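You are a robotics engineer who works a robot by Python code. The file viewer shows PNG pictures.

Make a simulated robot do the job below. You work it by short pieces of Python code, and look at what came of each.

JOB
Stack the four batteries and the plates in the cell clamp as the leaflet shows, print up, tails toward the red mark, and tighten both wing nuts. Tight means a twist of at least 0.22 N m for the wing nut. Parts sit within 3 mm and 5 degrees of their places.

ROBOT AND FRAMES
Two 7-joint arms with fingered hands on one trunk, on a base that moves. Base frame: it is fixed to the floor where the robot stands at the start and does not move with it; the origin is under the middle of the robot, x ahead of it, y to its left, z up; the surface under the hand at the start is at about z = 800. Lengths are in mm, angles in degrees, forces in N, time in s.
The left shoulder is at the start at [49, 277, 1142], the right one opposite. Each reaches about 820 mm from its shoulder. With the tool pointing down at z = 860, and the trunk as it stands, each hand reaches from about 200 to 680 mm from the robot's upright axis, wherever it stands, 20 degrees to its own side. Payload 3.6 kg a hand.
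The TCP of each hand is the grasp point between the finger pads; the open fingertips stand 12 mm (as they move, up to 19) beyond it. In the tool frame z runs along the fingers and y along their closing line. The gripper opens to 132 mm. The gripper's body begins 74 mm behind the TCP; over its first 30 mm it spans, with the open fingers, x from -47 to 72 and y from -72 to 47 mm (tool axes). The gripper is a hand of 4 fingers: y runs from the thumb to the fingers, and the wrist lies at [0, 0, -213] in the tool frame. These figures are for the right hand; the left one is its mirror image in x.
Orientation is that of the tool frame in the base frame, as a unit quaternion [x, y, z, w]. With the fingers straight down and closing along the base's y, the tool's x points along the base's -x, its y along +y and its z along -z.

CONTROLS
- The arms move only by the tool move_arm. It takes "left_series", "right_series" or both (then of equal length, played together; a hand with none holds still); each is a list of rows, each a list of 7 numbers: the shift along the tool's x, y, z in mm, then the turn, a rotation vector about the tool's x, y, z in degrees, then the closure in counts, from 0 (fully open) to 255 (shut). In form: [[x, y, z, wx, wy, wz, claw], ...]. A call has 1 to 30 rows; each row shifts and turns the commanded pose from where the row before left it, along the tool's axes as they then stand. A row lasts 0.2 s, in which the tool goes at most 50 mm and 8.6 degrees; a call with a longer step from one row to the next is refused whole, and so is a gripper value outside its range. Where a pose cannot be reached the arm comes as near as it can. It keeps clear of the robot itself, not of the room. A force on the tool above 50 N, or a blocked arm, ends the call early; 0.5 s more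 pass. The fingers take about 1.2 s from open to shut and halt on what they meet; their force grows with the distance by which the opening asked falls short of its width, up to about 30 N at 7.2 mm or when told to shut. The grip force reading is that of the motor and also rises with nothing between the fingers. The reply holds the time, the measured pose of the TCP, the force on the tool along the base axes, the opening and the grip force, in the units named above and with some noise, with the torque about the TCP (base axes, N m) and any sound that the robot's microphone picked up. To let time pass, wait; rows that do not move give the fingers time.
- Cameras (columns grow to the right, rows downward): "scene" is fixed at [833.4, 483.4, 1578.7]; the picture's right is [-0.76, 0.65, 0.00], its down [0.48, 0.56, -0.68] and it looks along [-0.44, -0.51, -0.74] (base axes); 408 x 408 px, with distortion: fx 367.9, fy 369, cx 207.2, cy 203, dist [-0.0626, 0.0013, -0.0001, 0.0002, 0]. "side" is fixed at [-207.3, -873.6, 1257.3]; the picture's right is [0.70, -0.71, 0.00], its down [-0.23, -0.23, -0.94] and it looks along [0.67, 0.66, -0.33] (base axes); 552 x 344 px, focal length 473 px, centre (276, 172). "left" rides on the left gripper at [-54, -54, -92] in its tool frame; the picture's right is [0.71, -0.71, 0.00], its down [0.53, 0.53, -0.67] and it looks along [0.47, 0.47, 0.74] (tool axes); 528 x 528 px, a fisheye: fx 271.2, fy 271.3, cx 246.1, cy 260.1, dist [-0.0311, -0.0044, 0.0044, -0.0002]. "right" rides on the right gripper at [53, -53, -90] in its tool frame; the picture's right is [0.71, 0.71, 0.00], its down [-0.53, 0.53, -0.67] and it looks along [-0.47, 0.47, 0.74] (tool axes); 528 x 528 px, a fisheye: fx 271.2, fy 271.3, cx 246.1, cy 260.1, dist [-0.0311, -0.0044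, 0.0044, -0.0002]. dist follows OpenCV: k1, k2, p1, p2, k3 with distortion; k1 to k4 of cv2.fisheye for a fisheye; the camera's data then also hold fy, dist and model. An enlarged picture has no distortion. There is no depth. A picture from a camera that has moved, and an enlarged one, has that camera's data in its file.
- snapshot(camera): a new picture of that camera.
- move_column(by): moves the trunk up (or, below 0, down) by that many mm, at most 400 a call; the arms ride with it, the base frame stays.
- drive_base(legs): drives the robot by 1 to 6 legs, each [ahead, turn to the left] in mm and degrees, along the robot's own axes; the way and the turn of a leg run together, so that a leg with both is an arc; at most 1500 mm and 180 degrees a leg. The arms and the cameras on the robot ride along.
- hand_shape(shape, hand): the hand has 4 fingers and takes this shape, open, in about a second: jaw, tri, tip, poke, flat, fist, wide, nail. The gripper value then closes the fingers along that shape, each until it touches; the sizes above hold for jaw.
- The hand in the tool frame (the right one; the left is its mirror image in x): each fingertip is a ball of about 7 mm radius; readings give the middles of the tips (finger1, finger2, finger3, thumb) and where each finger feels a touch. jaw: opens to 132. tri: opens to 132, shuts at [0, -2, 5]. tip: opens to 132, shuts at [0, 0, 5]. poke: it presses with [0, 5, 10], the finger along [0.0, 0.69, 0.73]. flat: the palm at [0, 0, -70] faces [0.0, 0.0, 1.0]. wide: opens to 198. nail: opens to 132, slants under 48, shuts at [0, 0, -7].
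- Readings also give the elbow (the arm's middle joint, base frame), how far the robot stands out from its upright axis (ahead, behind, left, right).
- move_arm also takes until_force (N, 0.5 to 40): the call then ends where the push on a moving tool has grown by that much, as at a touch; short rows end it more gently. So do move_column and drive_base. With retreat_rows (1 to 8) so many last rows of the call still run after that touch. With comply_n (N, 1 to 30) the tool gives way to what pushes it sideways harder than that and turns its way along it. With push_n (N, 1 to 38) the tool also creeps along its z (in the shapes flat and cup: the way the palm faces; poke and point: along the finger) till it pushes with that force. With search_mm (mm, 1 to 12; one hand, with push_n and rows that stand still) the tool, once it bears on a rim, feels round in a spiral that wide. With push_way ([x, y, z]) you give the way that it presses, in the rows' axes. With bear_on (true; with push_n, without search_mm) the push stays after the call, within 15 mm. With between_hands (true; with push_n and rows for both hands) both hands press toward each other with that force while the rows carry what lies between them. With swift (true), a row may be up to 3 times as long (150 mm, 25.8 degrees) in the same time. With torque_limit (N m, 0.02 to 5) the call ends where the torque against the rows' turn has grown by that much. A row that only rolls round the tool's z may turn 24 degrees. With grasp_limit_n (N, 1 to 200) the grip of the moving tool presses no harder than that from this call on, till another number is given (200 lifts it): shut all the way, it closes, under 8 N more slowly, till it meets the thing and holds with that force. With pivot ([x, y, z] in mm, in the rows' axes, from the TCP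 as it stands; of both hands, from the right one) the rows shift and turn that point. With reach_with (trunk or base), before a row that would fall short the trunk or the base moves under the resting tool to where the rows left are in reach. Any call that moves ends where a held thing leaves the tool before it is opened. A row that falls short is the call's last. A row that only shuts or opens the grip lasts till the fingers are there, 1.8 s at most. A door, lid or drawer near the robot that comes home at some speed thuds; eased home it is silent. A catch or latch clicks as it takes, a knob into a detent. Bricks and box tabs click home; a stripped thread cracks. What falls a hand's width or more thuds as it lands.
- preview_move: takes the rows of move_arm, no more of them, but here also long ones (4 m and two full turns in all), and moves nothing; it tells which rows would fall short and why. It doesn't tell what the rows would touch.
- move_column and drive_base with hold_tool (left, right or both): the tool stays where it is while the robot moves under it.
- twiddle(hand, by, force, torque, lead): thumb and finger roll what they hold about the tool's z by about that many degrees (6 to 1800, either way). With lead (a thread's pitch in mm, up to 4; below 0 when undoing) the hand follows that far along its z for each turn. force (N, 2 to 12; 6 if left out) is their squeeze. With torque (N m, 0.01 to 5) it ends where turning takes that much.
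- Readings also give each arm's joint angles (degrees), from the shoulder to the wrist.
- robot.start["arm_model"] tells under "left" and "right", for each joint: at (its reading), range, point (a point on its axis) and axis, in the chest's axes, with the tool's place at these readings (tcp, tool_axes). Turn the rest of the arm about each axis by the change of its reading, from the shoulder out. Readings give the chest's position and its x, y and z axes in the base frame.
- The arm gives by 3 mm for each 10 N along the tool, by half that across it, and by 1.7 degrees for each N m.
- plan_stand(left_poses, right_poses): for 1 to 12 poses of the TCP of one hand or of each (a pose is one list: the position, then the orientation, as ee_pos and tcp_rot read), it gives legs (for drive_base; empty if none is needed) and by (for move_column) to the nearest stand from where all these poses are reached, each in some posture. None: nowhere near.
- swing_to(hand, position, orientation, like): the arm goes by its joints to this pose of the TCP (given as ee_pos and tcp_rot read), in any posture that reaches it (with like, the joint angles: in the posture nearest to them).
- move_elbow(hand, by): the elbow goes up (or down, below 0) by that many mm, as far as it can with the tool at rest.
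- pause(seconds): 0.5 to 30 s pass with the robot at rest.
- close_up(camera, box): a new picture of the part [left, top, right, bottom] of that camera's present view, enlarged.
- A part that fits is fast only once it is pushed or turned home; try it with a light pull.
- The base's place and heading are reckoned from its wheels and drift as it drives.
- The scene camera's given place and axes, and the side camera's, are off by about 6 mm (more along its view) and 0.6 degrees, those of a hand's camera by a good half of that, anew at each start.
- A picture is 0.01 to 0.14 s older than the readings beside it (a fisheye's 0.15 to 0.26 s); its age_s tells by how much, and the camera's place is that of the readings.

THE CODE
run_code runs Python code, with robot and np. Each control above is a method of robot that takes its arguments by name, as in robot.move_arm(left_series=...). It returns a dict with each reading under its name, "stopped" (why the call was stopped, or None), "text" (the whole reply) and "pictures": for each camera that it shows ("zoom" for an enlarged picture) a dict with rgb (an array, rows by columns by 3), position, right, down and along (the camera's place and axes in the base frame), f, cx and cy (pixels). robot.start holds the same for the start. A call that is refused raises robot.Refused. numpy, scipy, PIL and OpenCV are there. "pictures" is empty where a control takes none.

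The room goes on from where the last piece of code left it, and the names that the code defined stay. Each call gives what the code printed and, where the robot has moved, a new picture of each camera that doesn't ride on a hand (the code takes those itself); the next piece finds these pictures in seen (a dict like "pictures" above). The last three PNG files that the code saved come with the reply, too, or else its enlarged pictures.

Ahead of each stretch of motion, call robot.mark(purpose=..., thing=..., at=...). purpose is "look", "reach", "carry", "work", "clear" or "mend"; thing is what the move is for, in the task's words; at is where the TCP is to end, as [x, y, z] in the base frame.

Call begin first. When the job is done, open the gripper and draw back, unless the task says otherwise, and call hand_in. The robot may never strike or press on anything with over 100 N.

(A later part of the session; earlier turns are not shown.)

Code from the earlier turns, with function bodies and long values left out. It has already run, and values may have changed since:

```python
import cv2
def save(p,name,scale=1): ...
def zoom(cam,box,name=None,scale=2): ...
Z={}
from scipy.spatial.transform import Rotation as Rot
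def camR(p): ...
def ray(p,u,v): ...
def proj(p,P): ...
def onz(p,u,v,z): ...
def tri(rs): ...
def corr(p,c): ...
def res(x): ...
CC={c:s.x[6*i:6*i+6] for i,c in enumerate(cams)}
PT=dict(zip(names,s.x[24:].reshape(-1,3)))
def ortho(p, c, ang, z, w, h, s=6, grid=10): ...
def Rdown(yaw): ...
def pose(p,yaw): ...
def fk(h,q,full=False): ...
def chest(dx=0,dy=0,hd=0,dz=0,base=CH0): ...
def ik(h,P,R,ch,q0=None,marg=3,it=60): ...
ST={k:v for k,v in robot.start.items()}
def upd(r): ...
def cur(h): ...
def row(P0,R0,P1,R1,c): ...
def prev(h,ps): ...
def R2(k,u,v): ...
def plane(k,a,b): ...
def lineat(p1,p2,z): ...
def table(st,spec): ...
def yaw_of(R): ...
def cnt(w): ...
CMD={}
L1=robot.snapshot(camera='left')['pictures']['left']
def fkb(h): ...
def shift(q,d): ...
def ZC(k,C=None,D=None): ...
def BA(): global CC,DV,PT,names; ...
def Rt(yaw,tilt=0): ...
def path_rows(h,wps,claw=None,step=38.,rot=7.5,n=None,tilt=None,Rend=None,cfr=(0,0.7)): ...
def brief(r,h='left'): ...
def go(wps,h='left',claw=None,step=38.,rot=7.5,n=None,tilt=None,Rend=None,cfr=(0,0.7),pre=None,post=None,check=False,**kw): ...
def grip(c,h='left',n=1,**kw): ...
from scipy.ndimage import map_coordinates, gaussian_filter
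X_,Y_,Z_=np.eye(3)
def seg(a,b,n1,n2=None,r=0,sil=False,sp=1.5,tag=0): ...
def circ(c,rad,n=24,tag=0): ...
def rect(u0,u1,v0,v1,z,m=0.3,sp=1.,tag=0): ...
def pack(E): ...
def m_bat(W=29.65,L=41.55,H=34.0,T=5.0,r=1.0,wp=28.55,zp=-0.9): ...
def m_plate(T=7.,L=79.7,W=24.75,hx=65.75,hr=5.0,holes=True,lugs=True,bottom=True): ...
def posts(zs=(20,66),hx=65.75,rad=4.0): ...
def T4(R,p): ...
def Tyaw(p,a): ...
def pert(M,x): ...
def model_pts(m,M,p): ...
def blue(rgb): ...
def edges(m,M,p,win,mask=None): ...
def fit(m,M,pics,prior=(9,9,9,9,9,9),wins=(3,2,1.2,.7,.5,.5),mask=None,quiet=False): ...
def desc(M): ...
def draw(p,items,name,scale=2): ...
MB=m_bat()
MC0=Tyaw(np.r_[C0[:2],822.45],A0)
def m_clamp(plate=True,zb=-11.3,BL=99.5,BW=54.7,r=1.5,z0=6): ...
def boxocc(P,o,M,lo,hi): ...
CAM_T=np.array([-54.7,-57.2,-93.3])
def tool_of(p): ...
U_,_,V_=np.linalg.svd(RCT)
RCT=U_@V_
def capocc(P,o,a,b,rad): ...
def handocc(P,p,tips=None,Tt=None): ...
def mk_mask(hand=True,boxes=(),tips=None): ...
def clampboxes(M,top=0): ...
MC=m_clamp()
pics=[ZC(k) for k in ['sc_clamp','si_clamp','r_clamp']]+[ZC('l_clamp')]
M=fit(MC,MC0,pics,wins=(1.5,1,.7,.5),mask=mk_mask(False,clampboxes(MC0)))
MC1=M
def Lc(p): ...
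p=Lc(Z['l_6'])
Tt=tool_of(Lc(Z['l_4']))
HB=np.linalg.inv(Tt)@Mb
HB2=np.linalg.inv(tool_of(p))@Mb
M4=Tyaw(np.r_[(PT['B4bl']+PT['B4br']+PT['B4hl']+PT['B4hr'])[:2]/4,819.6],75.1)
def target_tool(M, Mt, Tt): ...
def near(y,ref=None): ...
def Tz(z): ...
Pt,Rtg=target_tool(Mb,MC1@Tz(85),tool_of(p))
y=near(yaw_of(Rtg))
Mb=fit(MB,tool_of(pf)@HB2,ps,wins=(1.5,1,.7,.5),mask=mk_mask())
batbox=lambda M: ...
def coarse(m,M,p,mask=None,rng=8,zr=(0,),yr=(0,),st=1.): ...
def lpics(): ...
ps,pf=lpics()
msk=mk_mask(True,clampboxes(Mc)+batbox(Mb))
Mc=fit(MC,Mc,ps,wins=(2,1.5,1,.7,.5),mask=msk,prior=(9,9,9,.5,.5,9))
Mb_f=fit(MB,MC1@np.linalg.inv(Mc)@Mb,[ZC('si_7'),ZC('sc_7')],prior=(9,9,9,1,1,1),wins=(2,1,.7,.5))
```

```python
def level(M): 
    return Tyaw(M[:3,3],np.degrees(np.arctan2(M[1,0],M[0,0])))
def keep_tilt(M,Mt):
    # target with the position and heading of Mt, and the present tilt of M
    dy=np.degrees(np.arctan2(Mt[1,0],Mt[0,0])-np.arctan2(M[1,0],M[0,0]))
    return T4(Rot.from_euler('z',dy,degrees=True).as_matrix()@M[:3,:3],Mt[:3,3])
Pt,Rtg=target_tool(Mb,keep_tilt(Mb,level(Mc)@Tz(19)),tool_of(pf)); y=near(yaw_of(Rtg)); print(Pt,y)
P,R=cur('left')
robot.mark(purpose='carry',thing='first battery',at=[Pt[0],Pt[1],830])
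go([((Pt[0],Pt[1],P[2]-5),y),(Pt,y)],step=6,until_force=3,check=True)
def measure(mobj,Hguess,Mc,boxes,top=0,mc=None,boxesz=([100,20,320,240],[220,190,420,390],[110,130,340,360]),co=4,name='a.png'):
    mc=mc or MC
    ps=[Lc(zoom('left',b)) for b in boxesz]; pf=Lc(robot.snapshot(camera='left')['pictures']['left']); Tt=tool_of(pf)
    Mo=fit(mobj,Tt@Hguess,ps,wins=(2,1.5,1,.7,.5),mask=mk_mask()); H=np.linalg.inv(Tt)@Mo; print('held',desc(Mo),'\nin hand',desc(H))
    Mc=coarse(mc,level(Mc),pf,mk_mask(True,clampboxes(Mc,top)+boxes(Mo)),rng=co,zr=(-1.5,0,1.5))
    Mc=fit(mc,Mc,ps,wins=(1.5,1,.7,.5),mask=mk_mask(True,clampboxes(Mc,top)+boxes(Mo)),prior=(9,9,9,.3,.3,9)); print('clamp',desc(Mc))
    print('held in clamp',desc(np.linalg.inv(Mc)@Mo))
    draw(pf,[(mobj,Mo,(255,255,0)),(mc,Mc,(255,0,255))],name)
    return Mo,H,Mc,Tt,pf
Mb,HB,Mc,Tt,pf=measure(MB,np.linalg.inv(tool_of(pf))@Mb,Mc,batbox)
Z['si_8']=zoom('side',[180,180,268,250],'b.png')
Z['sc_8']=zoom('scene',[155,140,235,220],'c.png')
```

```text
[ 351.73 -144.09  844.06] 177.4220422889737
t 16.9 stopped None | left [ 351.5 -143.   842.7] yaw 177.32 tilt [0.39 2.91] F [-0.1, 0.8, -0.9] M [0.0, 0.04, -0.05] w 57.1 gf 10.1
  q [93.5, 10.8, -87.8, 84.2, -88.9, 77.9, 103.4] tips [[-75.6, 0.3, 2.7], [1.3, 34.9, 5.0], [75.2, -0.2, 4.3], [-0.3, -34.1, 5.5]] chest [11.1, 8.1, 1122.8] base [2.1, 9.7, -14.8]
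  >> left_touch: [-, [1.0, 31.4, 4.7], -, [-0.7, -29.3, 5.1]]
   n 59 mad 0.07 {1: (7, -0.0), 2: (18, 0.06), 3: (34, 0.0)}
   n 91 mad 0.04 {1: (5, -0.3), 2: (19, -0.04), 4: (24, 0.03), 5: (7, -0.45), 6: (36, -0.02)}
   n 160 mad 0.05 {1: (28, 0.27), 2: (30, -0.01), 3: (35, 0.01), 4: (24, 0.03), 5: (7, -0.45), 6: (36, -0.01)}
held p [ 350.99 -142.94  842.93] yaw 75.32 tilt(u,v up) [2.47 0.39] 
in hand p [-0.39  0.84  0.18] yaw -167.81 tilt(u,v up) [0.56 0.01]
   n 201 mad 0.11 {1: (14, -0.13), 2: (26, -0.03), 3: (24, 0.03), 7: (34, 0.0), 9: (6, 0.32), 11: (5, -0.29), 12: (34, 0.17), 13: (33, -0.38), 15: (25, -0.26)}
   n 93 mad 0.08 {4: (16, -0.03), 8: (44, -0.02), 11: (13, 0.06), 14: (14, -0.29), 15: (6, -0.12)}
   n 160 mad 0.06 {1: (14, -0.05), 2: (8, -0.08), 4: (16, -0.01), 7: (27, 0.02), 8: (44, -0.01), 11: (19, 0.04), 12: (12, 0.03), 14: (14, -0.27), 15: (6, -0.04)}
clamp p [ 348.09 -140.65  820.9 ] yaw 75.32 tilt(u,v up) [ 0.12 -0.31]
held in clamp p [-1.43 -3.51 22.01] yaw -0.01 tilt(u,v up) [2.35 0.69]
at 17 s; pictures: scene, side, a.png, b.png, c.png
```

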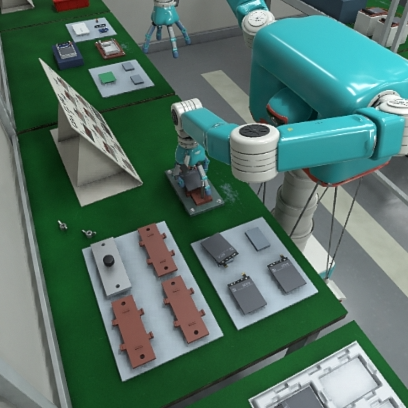

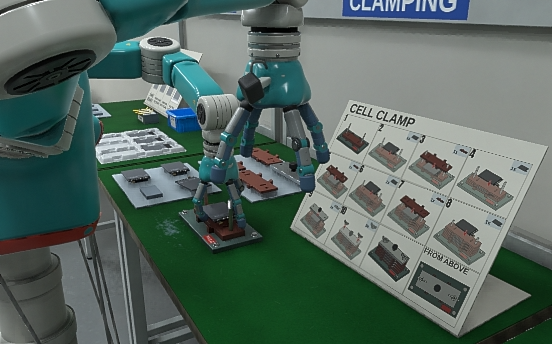

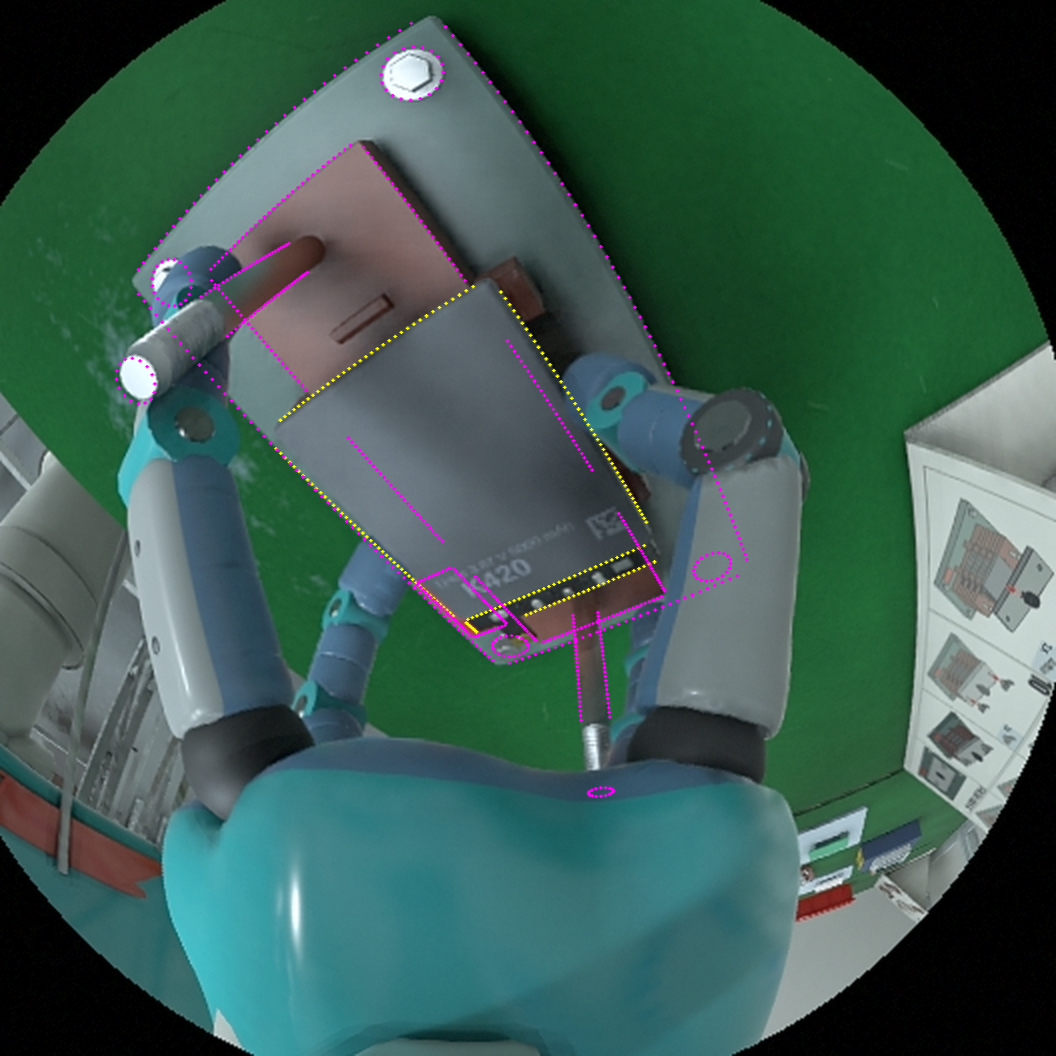

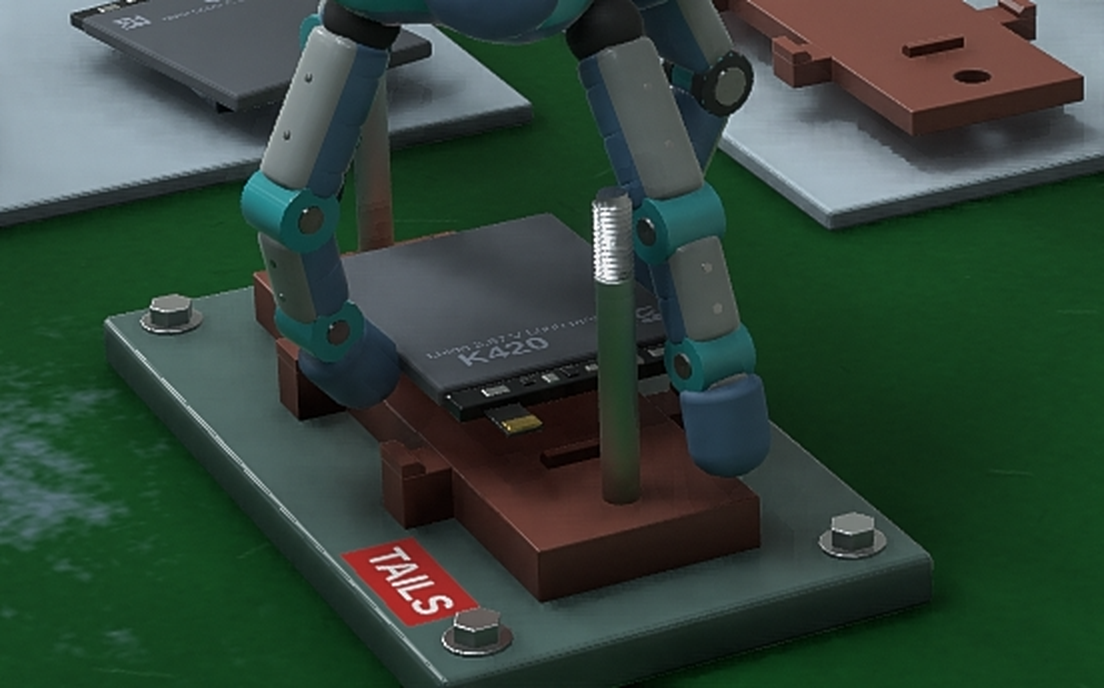

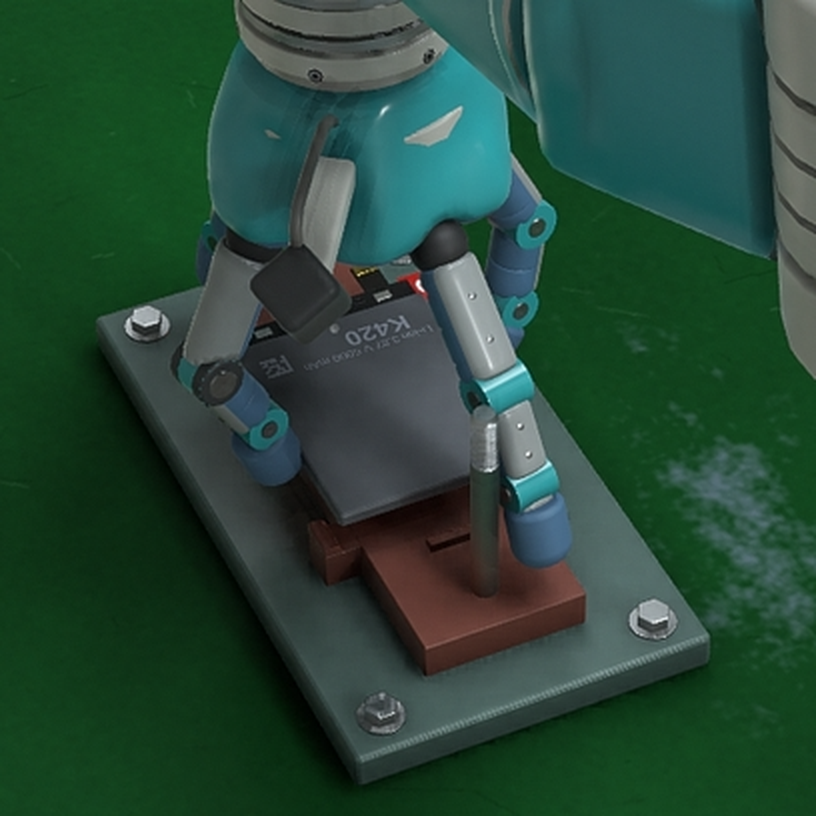

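```python
HB=T4(Rot.from_euler('z',0).as_matrix(),[0,0,0])
p7=Lc(Z['l_4']); 
# in-hand pose from the earlier clear picture, plus the print as extra edges
Mref=fit(MB,Tyaw([338.52,120.65,820.3],77.77),[p7],quiet=True,prior=(9,9,9,.3,.3,9)); print(desc(Mref))
def ortho_obj(p,M,w,h,s=10,z=0):
    U,V=np.meshgrid((np.arange(int(w*s))+.5)/s-w/2, h/2-(np.arange(int(h*s))+.5)/s)
    P=np.stack([U,V,0*U+z],-1).reshape(-1,3)@M[:3,:3].T+M[:3,3]
    uv=proj(p,P).reshape(*U.shape,2).astype(np.float32)-0.5
    return cv2.remap(p['rgb'],uv[...,0],uv[...,1],cv2.INTER_CUBIC),U,V
im,U,V=ortho_obj(p7,Mref,100,70); g=gaussian_filter(im.mean(2),1.5); gy,gx=np.gradient(g)
ed=cv2.Canny(np.clip((g-np.median(g))*3+100,0,255).astype(np.uint8),40,90,L2gradient=True)>0
reg=((U>-28)&(U<-21)&(V>0)&(V<22))|((U>-27)&(U<-16)&(V>-27.5)&(V<-16.5))
ii,jj=np.nonzero(ed&reg); sel=np.random.RandomState(0).permutation(len(ii))[:120]
E=[(np.array([U[i,j],V[i,j],0]),np.array([gy[i,j],gx[i,j],0])/np.hypot(gx[i,j],gy[i,j]),Z_,Z_,0,False,20) for i,j in zip(ii[sel],jj[sel])]
def join(a,b): return {k:np.concatenate([a[k],b[k]]) for k in a}
MB2=join(MB,pack(E))
p6=Lc(Z['l_6']); H6=np.linalg.inv(tool_of(p6))@fit(MB2,tool_of(p6)@HB2,[p6],wins=(.5,.4,.3)); print(desc(H6))
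ps=[Lc(zoom('left',b)) for b in ([120,125,340,345],)]
Mb=fit(MB2,Tt@H6,ps,wins=(.6,.5,.4,.3),mask=mk_mask(),prior=(1,1,1,.7,.7,1)); HB=np.linalg.inv(Tt)@Mb; print('in hand',desc(HB)); print('in clamp',desc(np.linalg.inv(Mc)@Mb))
draw(ps[0],[(MB2,Mb,(255,255,0)),(MC,Mc,(255,0,255))],'a.png')
Mb_f=fit(MB,MC1@np.linalg.inv(Mc)@Mb,[ZC('si_8'),ZC('sc_8')],prior=(9,9,9,1,1,1),wins=(1.5,1,.7,.5)); print('fixed cams',desc(np.linalg.inv(MC1)@Mb_f))
draw(ZC('si_8'),[(MB,Mb_f,(255,255,0)),(MC,MC1,(255,0,255))],'b.png')
```

```text
p [338.5  120.66 820.31] yaw 77.85 tilt(u,v up) [0.26 0.21]
   n 277 mad 0.11 {1: (32, -0.01), 2: (30, -0.07), 3: (35, 0.03), 4: (24, -0.19), 5: (7, -0.25), 6: (33, 0.07), 20: (116, -0.07)}
p [-0.01  1.38  2.24] yaw -167.85 tilt(u,v up) [2.98 0.4 ]
   n 279 mad 0.03 {1: (31, 0.05), 2: (29, -0.01), 3: (34, 0.0), 4: (22, -0.13), 5: (7, -0.14), 6: (36, 0.03), 20: (120, -0.0)}
in hand p [0.22 1.33 2.28] yaw -168.13 tilt(u,v up) [2.95 0.26]
in clamp p [-2.02 -3.13 19.88] yaw 0.33 tilt(u,v up) [-0.03  0.43]
   n 65 mad 0.07 {1: (11, 0.06), 2: (23, -0.04), 3: (31, 0.06)}
   n 97 mad 0.14 {1: (4, -0.66), 2: (13, 0.05), 3: (25, 0.02), 4: (19, -0.15), 5: (7, -0.12), 6: (29, 0.14)}
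fixed cams p [-2.42 -2.78 18.67] yaw 0.30 tilt(u,v up) [-0.22  0.13]
at 17 s; pictures: a.png, b.png
```

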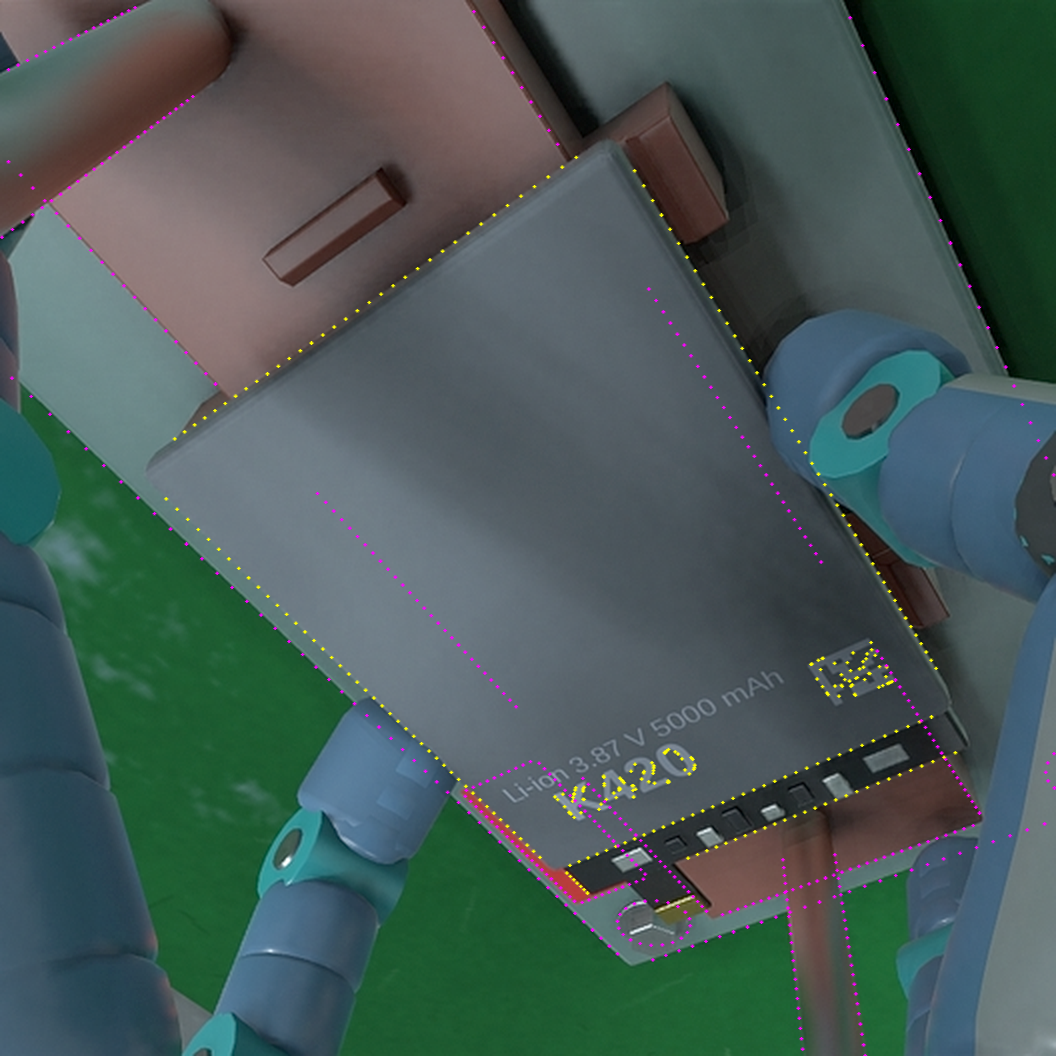

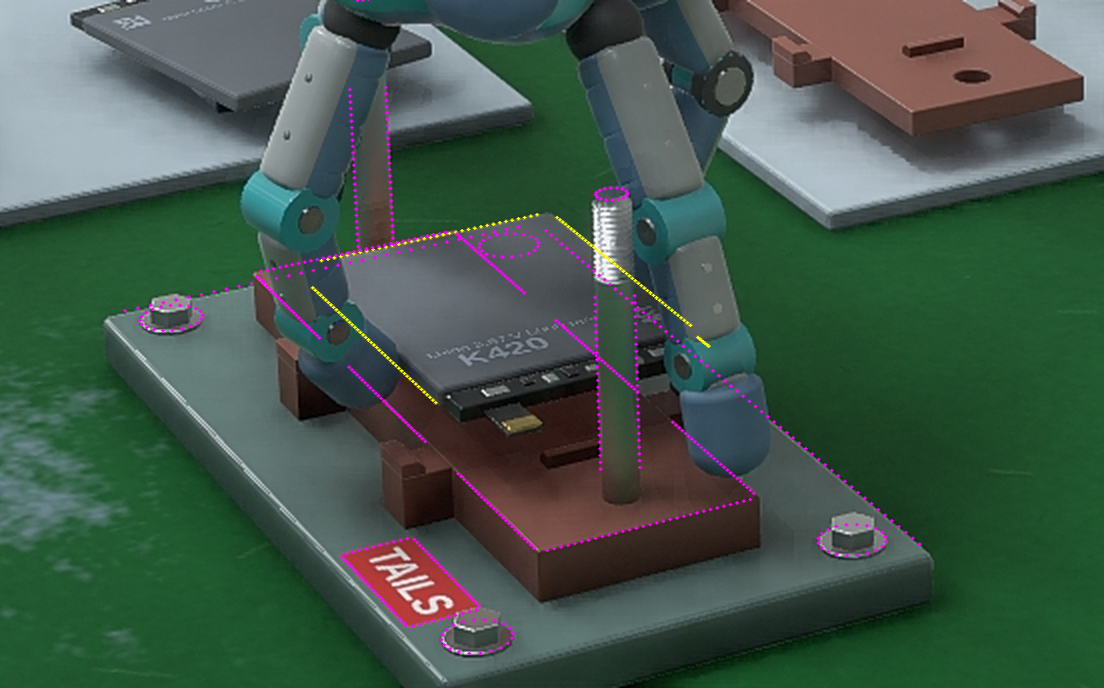

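```python
ax=np.radians(75.22); Uv=np.array([np.cos(ax),np.sin(ax),0]); Vv=np.array([-np.sin(ax),np.cos(ax),0])
def nudge(du=0,dv=0,dz=0,dyaw=0,dtilt=0,claw=None,n=1,hold=2,h='left',**kw):
    # relative step in the clamp's axes; dtilt about the tool's y
    P,R=cur(h); c=CMD[h]['claw'] if claw is None else claw; rows=[]
    for i in range(n):
        P1=P+(du*Uv+dv*Vv+dz*Z_)/n; R1=Rot.from_euler('z',dyaw/n,degrees=True).as_matrix()@R@Rot.from_euler('y',dtilt/n,degrees=True).as_matrix()
        rows.append(row(P,R,P1,R1,c)); P,R=P1,R1
    rows+=[[0,0,0,0,0,0,c]]*hold
    r=upd(robot.move_arm(**{h+'_series':rows},**kw)); CMD[h]['claw']=c; CMD[h]['yaw']+=dyaw; CMD[h]['tilt']=CMD[h].get('tilt',0)+dtilt; brief(r,h); return r
def measure(mobj,Hguess,Mc,boxes,top=0,mc=None,boxesz=([100,20,320,240],[220,190,420,390],[120,125,340,345]),co=4,name='a.png',wins=(.8,.6,.5,.4,.3),prior=(1.5,1.5,1.5,1,1,2)):
    mc=mc or MC
    ps=[Lc(zoom('left',b)) for b in boxesz]; pf=Lc(robot.snapshot(camera='left')['pictures']['left']); Tt=tool_of(pf)
    Mo=fit(mobj,Tt@Hguess,ps,wins=wins,mask=mk_mask(),prior=prior); H=np.linalg.inv(Tt)@Mo; print('held',desc(Mo),'\nin hand',desc(H))
    if co: Mc=coarse(mc,level(Mc),pf,mk_mask(True,clampboxes(Mc,top)+boxes(Mo)),rng=co,zr=(-1.5,0,1.5))
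    Mc=fit(mc,Mc,ps,wins=(1.5,1,.7,.5),mask=mk_mask(True,clampboxes(Mc,top)+boxes(Mo)),prior=(9,9,9,.5,.5,9)); print('clamp',desc(Mc))
    print('HELD IN CLAMP',desc(np.linalg.inv(Mc)@Mo))
    draw(pf,[(mobj,Mo,(255,255,0)),(mc,Mc,(255,0,255))],name)
    return Mo,H,Mc,Tt,pf
nudge(2.1,3.0,-1.5,-0.3,claw=153,n=2,hold=3)
Mb,HB,Mc,Tt,pf=measure(MB2,HB,Mc,batbox)
Z['si_9']=zoom('side',[180,180,268,250],'b.png')
```

```text
t 18.0 stopped None | left [ 349.8 -139.   841.2] yaw 177.16 tilt [0.24 3.07] F [-0.4, -0.8, -0.6] M [-0.02, -0.04, -0.06] w 57.1 gf 9.9
  q [93.2, 11.1, -88.0, 85.0, -88.9, 77.8, 103.5] tips [[-75.6, 0.3, 2.7], [1.3, 34.9, 5.0], [75.2, -0.2, 4.3], [-0.3, -34.1, 5.5]] chest [11.0, 8.1, 1122.8] base [2.1, 9.7, -14.8]
  >> left_mean force: [0.0, -0.45, -0.24]
  >> left_touch: [-, [1.2, 30.6, 4.7], -, [-1.0, -30.6, 4.7]]
  >> right_mean force: [-0.03, 0.16, -0.03]
   n 55 mad 0.04 {1: (2, -0.06), 2: (18, 0.04), 3: (35, -0.01)}
   n 209 mad 0.04 {1: (5, 0.18), 2: (18, -0.01), 4: (23, -0.11), 5: (7, -0.12), 6: (36, 0.05), 20: (120, -0.0)}
   n 280 mad 0.04 {1: (30, 0.0), 2: (29, -0.02), 3: (35, 0.02), 4: (23, -0.1), 5: (7, -0.1), 6: (36, 0.06), 20: (120, 0.01)}
held p [ 348.42 -140.3   839.94] yaw 75.28 tilt(u,v up) [0.16 0.36] 
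in hand p [0.26 1.32 2.27] yaw -168.15 tilt(u,v up) [2.84 0.29]
   n 206 mad 0.08 {1: (14, -0.12), 2: (24, -0.02), 3: (25, 0.03), 7: (42, -0.0), 9: (6, 0.39), 11: (5, -0.27), 12: (34, 0.13), 13: (33, -0.37), 15: (23, -0.28)}
   n 85 mad 0.07 {1: (1, -0.18), 4: (13, -0.05), 8: (30, -0.04), 11: (15, 0.03), 14: (12, -0.27), 15: (8, -0.05), 16: (6, 0.2)}
   n 173 mad 0.06 {1: (15, -0.06), 2: (8, -0.09), 4: (12, -0.06), 7: (43, 0.01), 8: (27, -0.05), 11: (29, -0.0), 12: (13, 0.0), 14: (12, -0.26), 15: (8, -0.08), 16: (6, 0.17)}
clamp p [ 348.79 -140.15  823.49] yaw 75.31 tilt(u,v up) [-0.04 -0.46]
HELD IN CLAMP p [-0.25  0.18 16.45] yaw -0.03 tilt(u,v up) [0.2  0.82]
at 18 s; pictures: scene, side, a.png, b.png
```

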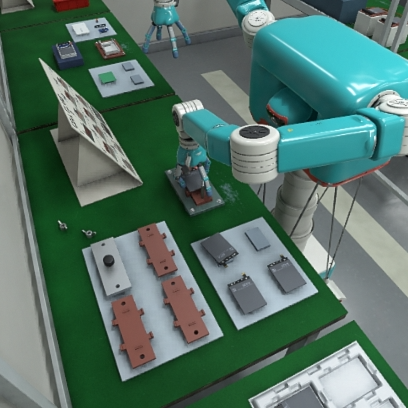

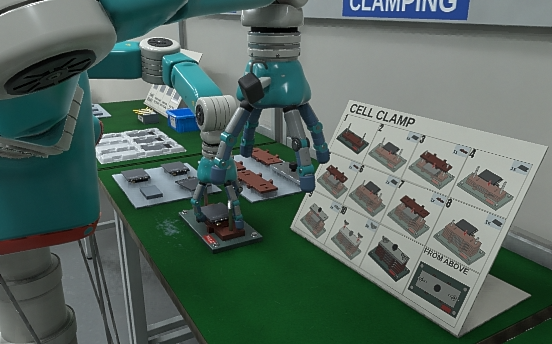

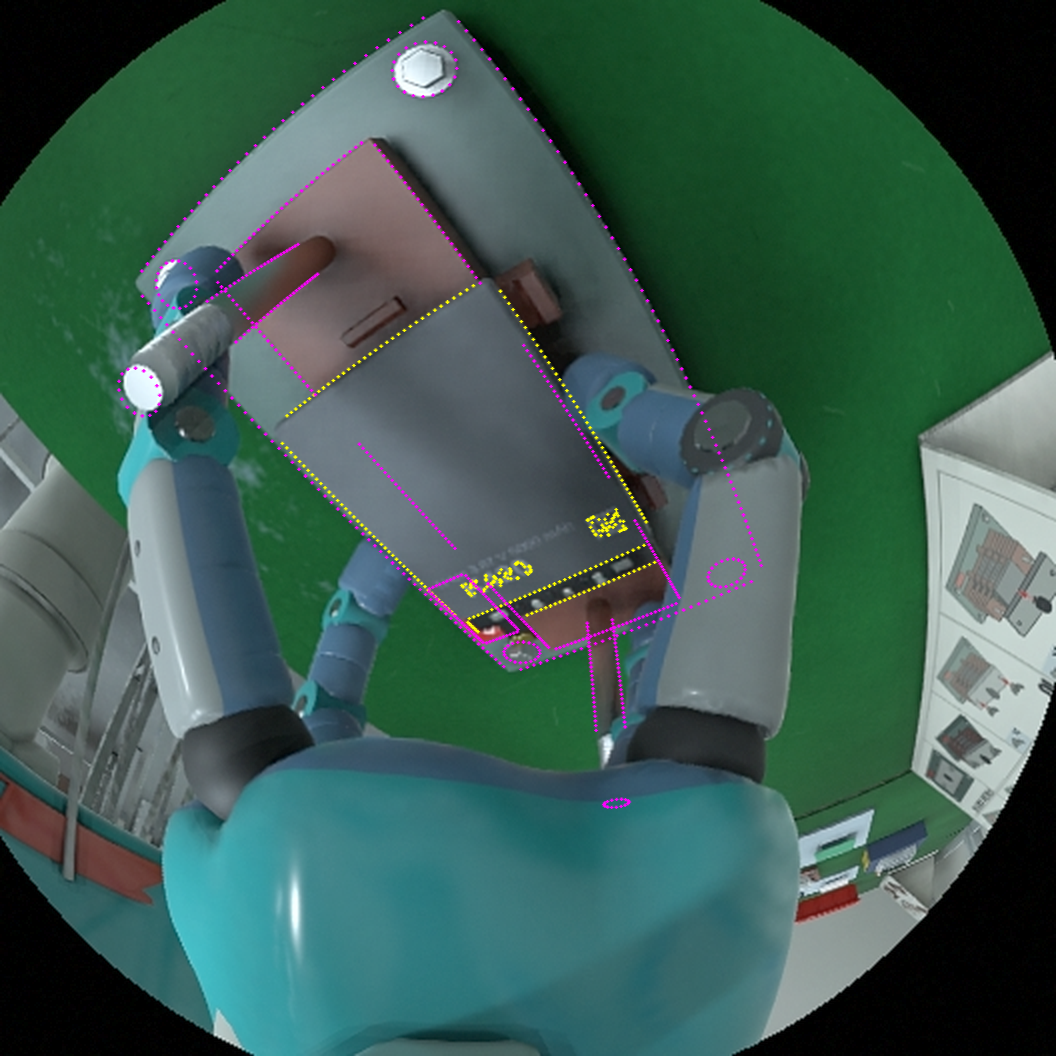

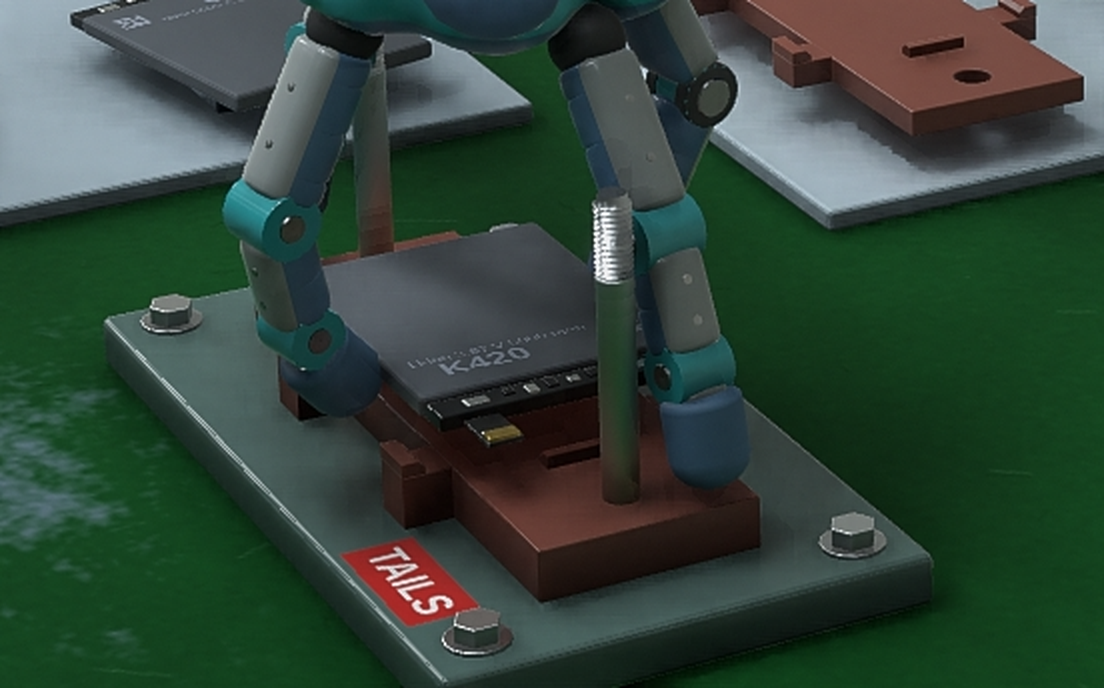

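```python
def steps(lst,claw=None,h='left',**kw):
    # lst: (du,dv,dz,dyaw,dtilt[,claw]) per row, in the clamp's axes
    P,R=cur(h); c=CMD[h]['claw'] if claw is None else claw; rows=[]
    for s in lst:
        s=list(s)+[0]*(5-len(s)); c=s[5] if len(s)>5 else c
        P1=P+s[0]*Uv+s[1]*Vv+s[2]*Z_; R1=Rot.from_euler('z',s[3],degrees=True).as_matrix()@R@Rot.from_euler('y',s[4],degrees=True).as_matrix()
        rows.append(row(P,R,P1,R1,c) if any(s[:5]) else [0,0,0,0,0,0,c]); P,R=P1,R1; CMD[h]['yaw']+=s[3]; CMD[h]['tilt']=CMD[h].get('tilt',0)+s[4]
    r=upd(robot.move_arm(**{h+'_series':rows},**kw)); CMD[h]['claw']=c; brief(r,h); return r
steps([(0.25,-0.1,-1.5,0,1.75),(0.25,-0.05,-2,0,1.75),(0,0,-1.5),(0,0,-1),(0,0,-1),(0,0,-.7),(0,0,-.6),(0,0,-.5),(0,0,0),(0,0,0)],until_force=1.5)
Mb,HB,Mc,Tt,pf=measure(MB2,HB,Mc,batbox)
Z['si_9']=zoom('side',[180,180,268,250],'b.png')
```

```text
t 20.6 stopped stopped in row 10 (left hand): the force on the tool changed by as much as was asked; the commanded pose now lies on the row's line, as far along as the tool got | left [ 349.7 -139.7  832.6] yaw 177.00 tilt [-0.01 -0.49] F [-0.1, -0.9, 2.6] M [0.13, -0.02, 0.0] w 57.1 gf 10.5
  q [91.6, 13.1, -88.1, 88.0, -91.5, 74.3, 104.6] tips [[-75.6, 0.3, 2.7], [1.3, 34.9, 5.0], [75.2, -0.2, 4.3], [-0.3, -34.1, 5.5]] chest [10.9, 8.0, 1122.8] base [2.1, 9.7, -14.8]
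  >> left_mean force: [-0.53, -0.36, 0.82]
  >> left_touch: [[-76.1, -0.1, 9.0], [1.0, 31.3, 5.0], [75.9, 0.0, 10.1], [-1.4, -29.7, 5.5]]
  >> right_mean force: [0.11, -0.36, -0.2]
  >> stopped in row 10 (left hand): the force on the tool changed by as much as was asked; the commanded pose now lies on the row's line, as far along as the tool got
   n 52 mad 0.03 {1: (8, -0.05), 2: (18, 0.01), 3: (26, -0.02)}
   n 208 mad 0.03 {1: (5, 0.18), 2: (18, 0.0), 4: (22, -0.09), 5: (7, -0.02), 6: (36, 0.03), 20: (120, -0.0)}
   n 279 mad 0.04 {1: (31, 0.04), 2: (29, -0.02), 3: (34, 0.03), 4: (22, -0.09), 5: (7, 0.02), 6: (36, 0.04), 20: (120, -0.0)}
held p [ 348.7  -139.58  832.2 ] yaw 75.35 tilt(u,v up) [-3.45 -0.23] 
in hand p [0.22 1.31 2.28] yaw -168.16 tilt(u,v up) [2.96 0.22]
   n 208 mad 0.12 {1: (9, -0.34), 2: (23, -0.2), 3: (21, 0.16), 7: (38, 0.01), 9: (12, -0.16), 11: (8, -0.04), 12: (33, 0.06), 13: (33, -0.13), 15: (31, -0.23)}
   n 100 mad 0.10 {1: (4, -0.13), 4: (12, -0.06), 8: (23, -0.06), 11: (14, -0.05), 14: (12, -0.3), 15: (12, -0.09), 16: (23, -0.1)}
   n 190 mad 0.06 {1: (13, -0.29), 2: (9, -0.25), 4: (12, -0.09), 7: (36, 0.02), 8: (21, -0.04), 11: (34, -0.04), 12: (12, -0.01), 14: (12, -0.28), 15: (12, -0.05), 16: (29, -0.14)}
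clamp p [ 348.86 -140.24  823.17] yaw 75.28 tilt(u,v up) [-0.17 -0.35]
HELD IN CLAMP p [0.56 0.27 9.03] yaw 0.10 tilt(u,v up) [-3.29  0.12]
at 21 s; pictures: scene, side, a.png, b.png
```

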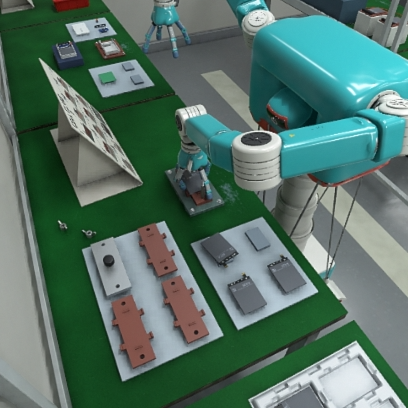

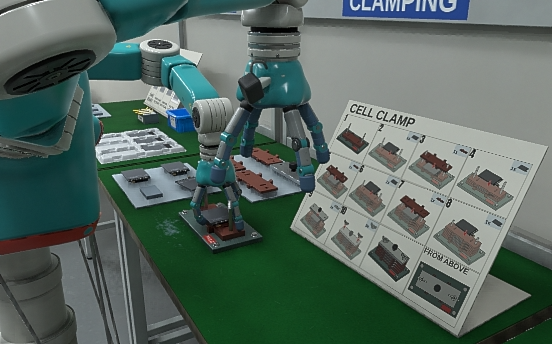

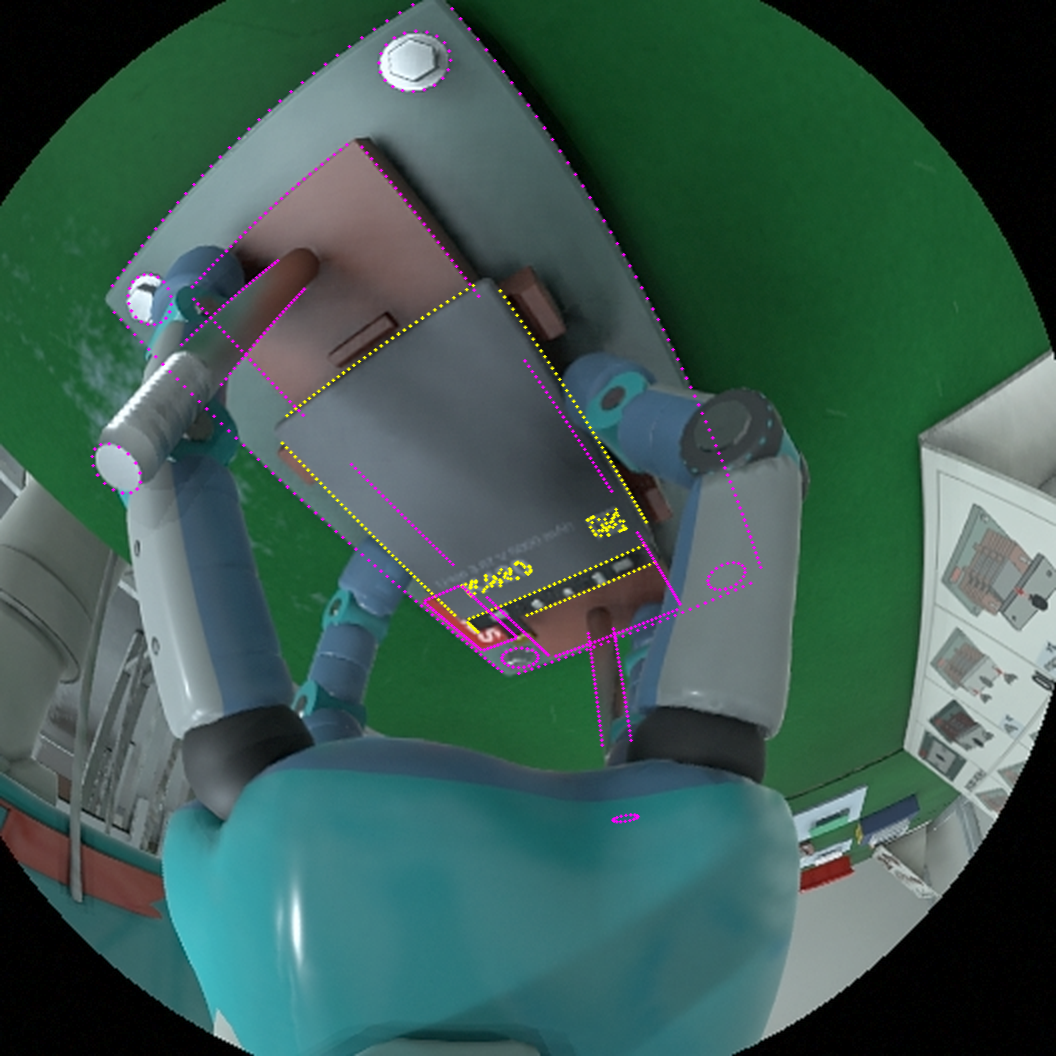

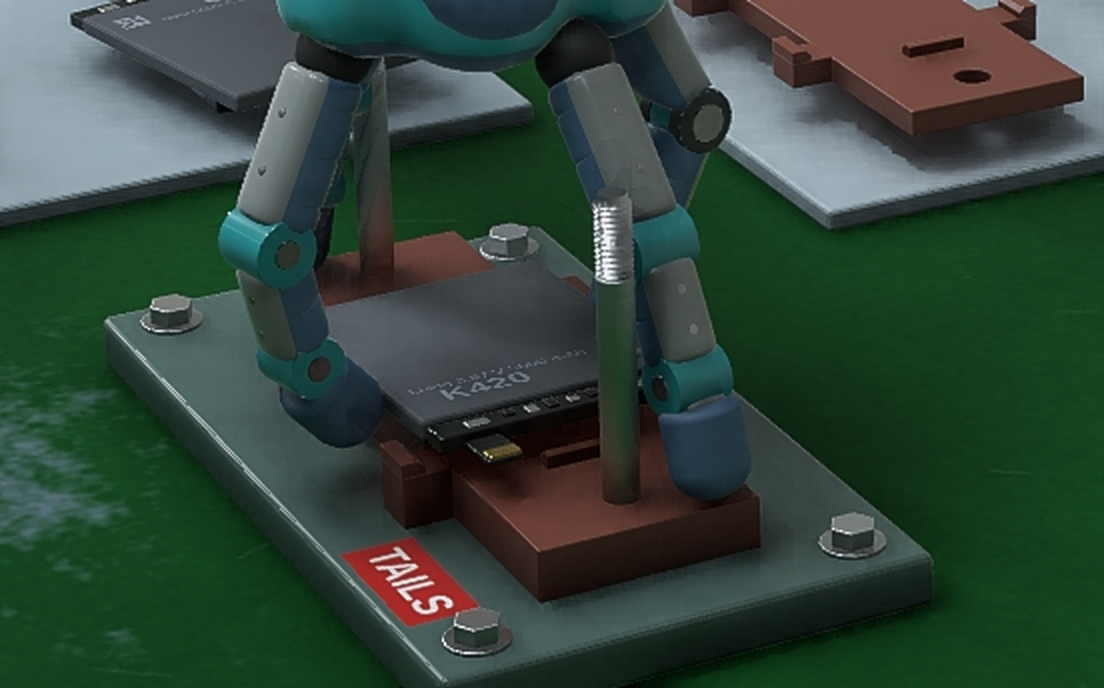

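```python
robot.mark(purpose='clear',thing='first battery',at=[350,-139,915])
r=grip(146,n=3)
```

```text
t 21.7 stopped None | left [ 349.6 -140.   832.9] yaw 177.00 tilt [-0.02 -0.65] F [0.4, -1.5, 2.0] M [0.02, 0.01, 0.01] w 58.7 gf 1.3
  q [91.6, 13.2, -88.1, 88.1, -91.5, 74.2, 104.6] tips [[-75.6, 0.3, 2.7], [0.3, 37.0, 4.8], [74.8, 0.6, 4.3], [0.0, -34.9, 4.8]] chest [10.3, 7.6, 1123.4] base [2.1, 9.7, -14.8]
  >> left_mean force: [0.03, -0.66, 1.62]
  >> left_touch: [[-76.0, -0.6, 8.7], [1.1, 32.0, 4.8], [74.6, -0.2, 10.6], [-0.7, -29.7, 5.0]]
  >> right_mean force: [0.08, -0.35, 0.16]
at 22 s; pictures: scene, side
```

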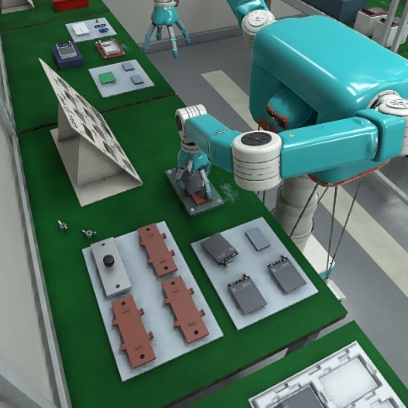

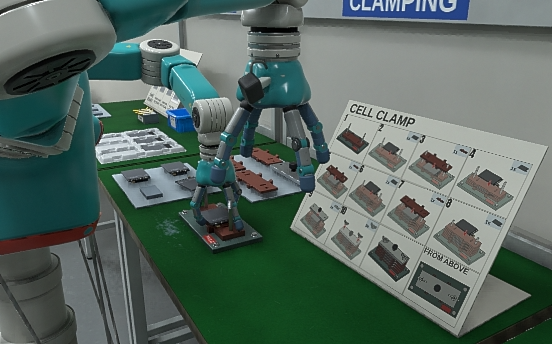

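```python
r=steps([(0,0,0,0,0,138),(0,0,0,0,0,118),(0,0,0,0,0,118)])
ps=[Lc(zoom('left',b)) for b in ([120,125,340,345],)]; pf=Lc(robot.snapshot(camera='left')['pictures']['left'])
Mc=fit(MC,Mc,[Lc(zoom('left',[100,20,320,240])),ps[0]],wins=(2,1.5,1,.7,.5),mask=mk_mask(True,clampboxes(Mc)+batbox(Mc@Tz(5))),prior=(9,9,9,.5,.5,9))
Mb=fit(MB2,Mc@Tz(5),ps,wins=(1.2,.8,.5,.4,.3),mask=mk_mask(),prior=(2,2,2,1,1,2)); print('IN CLAMP',desc(np.linalg.inv(Mc)@Mb))
draw(ps[0],[(MB2,Mb,(255,255,0))],'a.png')
Z['si_9']=zoom('side',[190,195,255,243],'b.png')
```

```text
t 23.4 stopped None | left [ 349.7 -139.6  832.1] yaw 177.00 tilt [-0.02 -0.65] F [0.1, 0.1, 0.0] M [-0.02, 0.0, 0.0] w 70.3 gf 0.0
  q [91.5, 13.2, -88.1, 88.1, -91.6, 74.1, 104.6] tips [[-92.6, -0.1, -7.0], [0.5, 42.1, 4.9], [93.8, -0.5, -8.2], [0.5, -42.0, 5.1]] chest [10.5, 7.7, 1123.4] base [2.1, 9.7, -14.8]
  >> left_mean force: [-0.11, -0.21, 0.71]
  >> right_mean force: [-0.17, -0.14, 0.04]
   n 201 mad 0.04 {1: (16, -0.05), 2: (23, -0.01), 3: (31, 0.05), 7: (51, -0.01), 9: (3, 0.11), 11: (6, -0.22), 12: (30, 0.03), 13: (24, -0.41), 15: (17, -0.27)}
   n 229 mad 0.09 {1: (21, -0.04), 2: (12, -0.07), 4: (15, -0.07), 7: (37, 0.01), 8: (25, -0.15), 11: (36, -0.08), 12: (10, -0.04), 14: (14, -0.21), 15: (16, -0.0), 16: (43, -0.1)}
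   n 307 mad 0.03 {1: (43, 0.05), 2: (46, 0.0), 3: (28, -0.01), 4: (27, -0.15), 5: (7, -0.12), 6: (36, 0.03), 20: (120, -0.01)}
IN CLAMP p [0.45 0.42 5.  ] yaw 0.02 tilt(u,v up) [0.36 0.73]
at 23 s; pictures: scene, side, a.png, b.png
```

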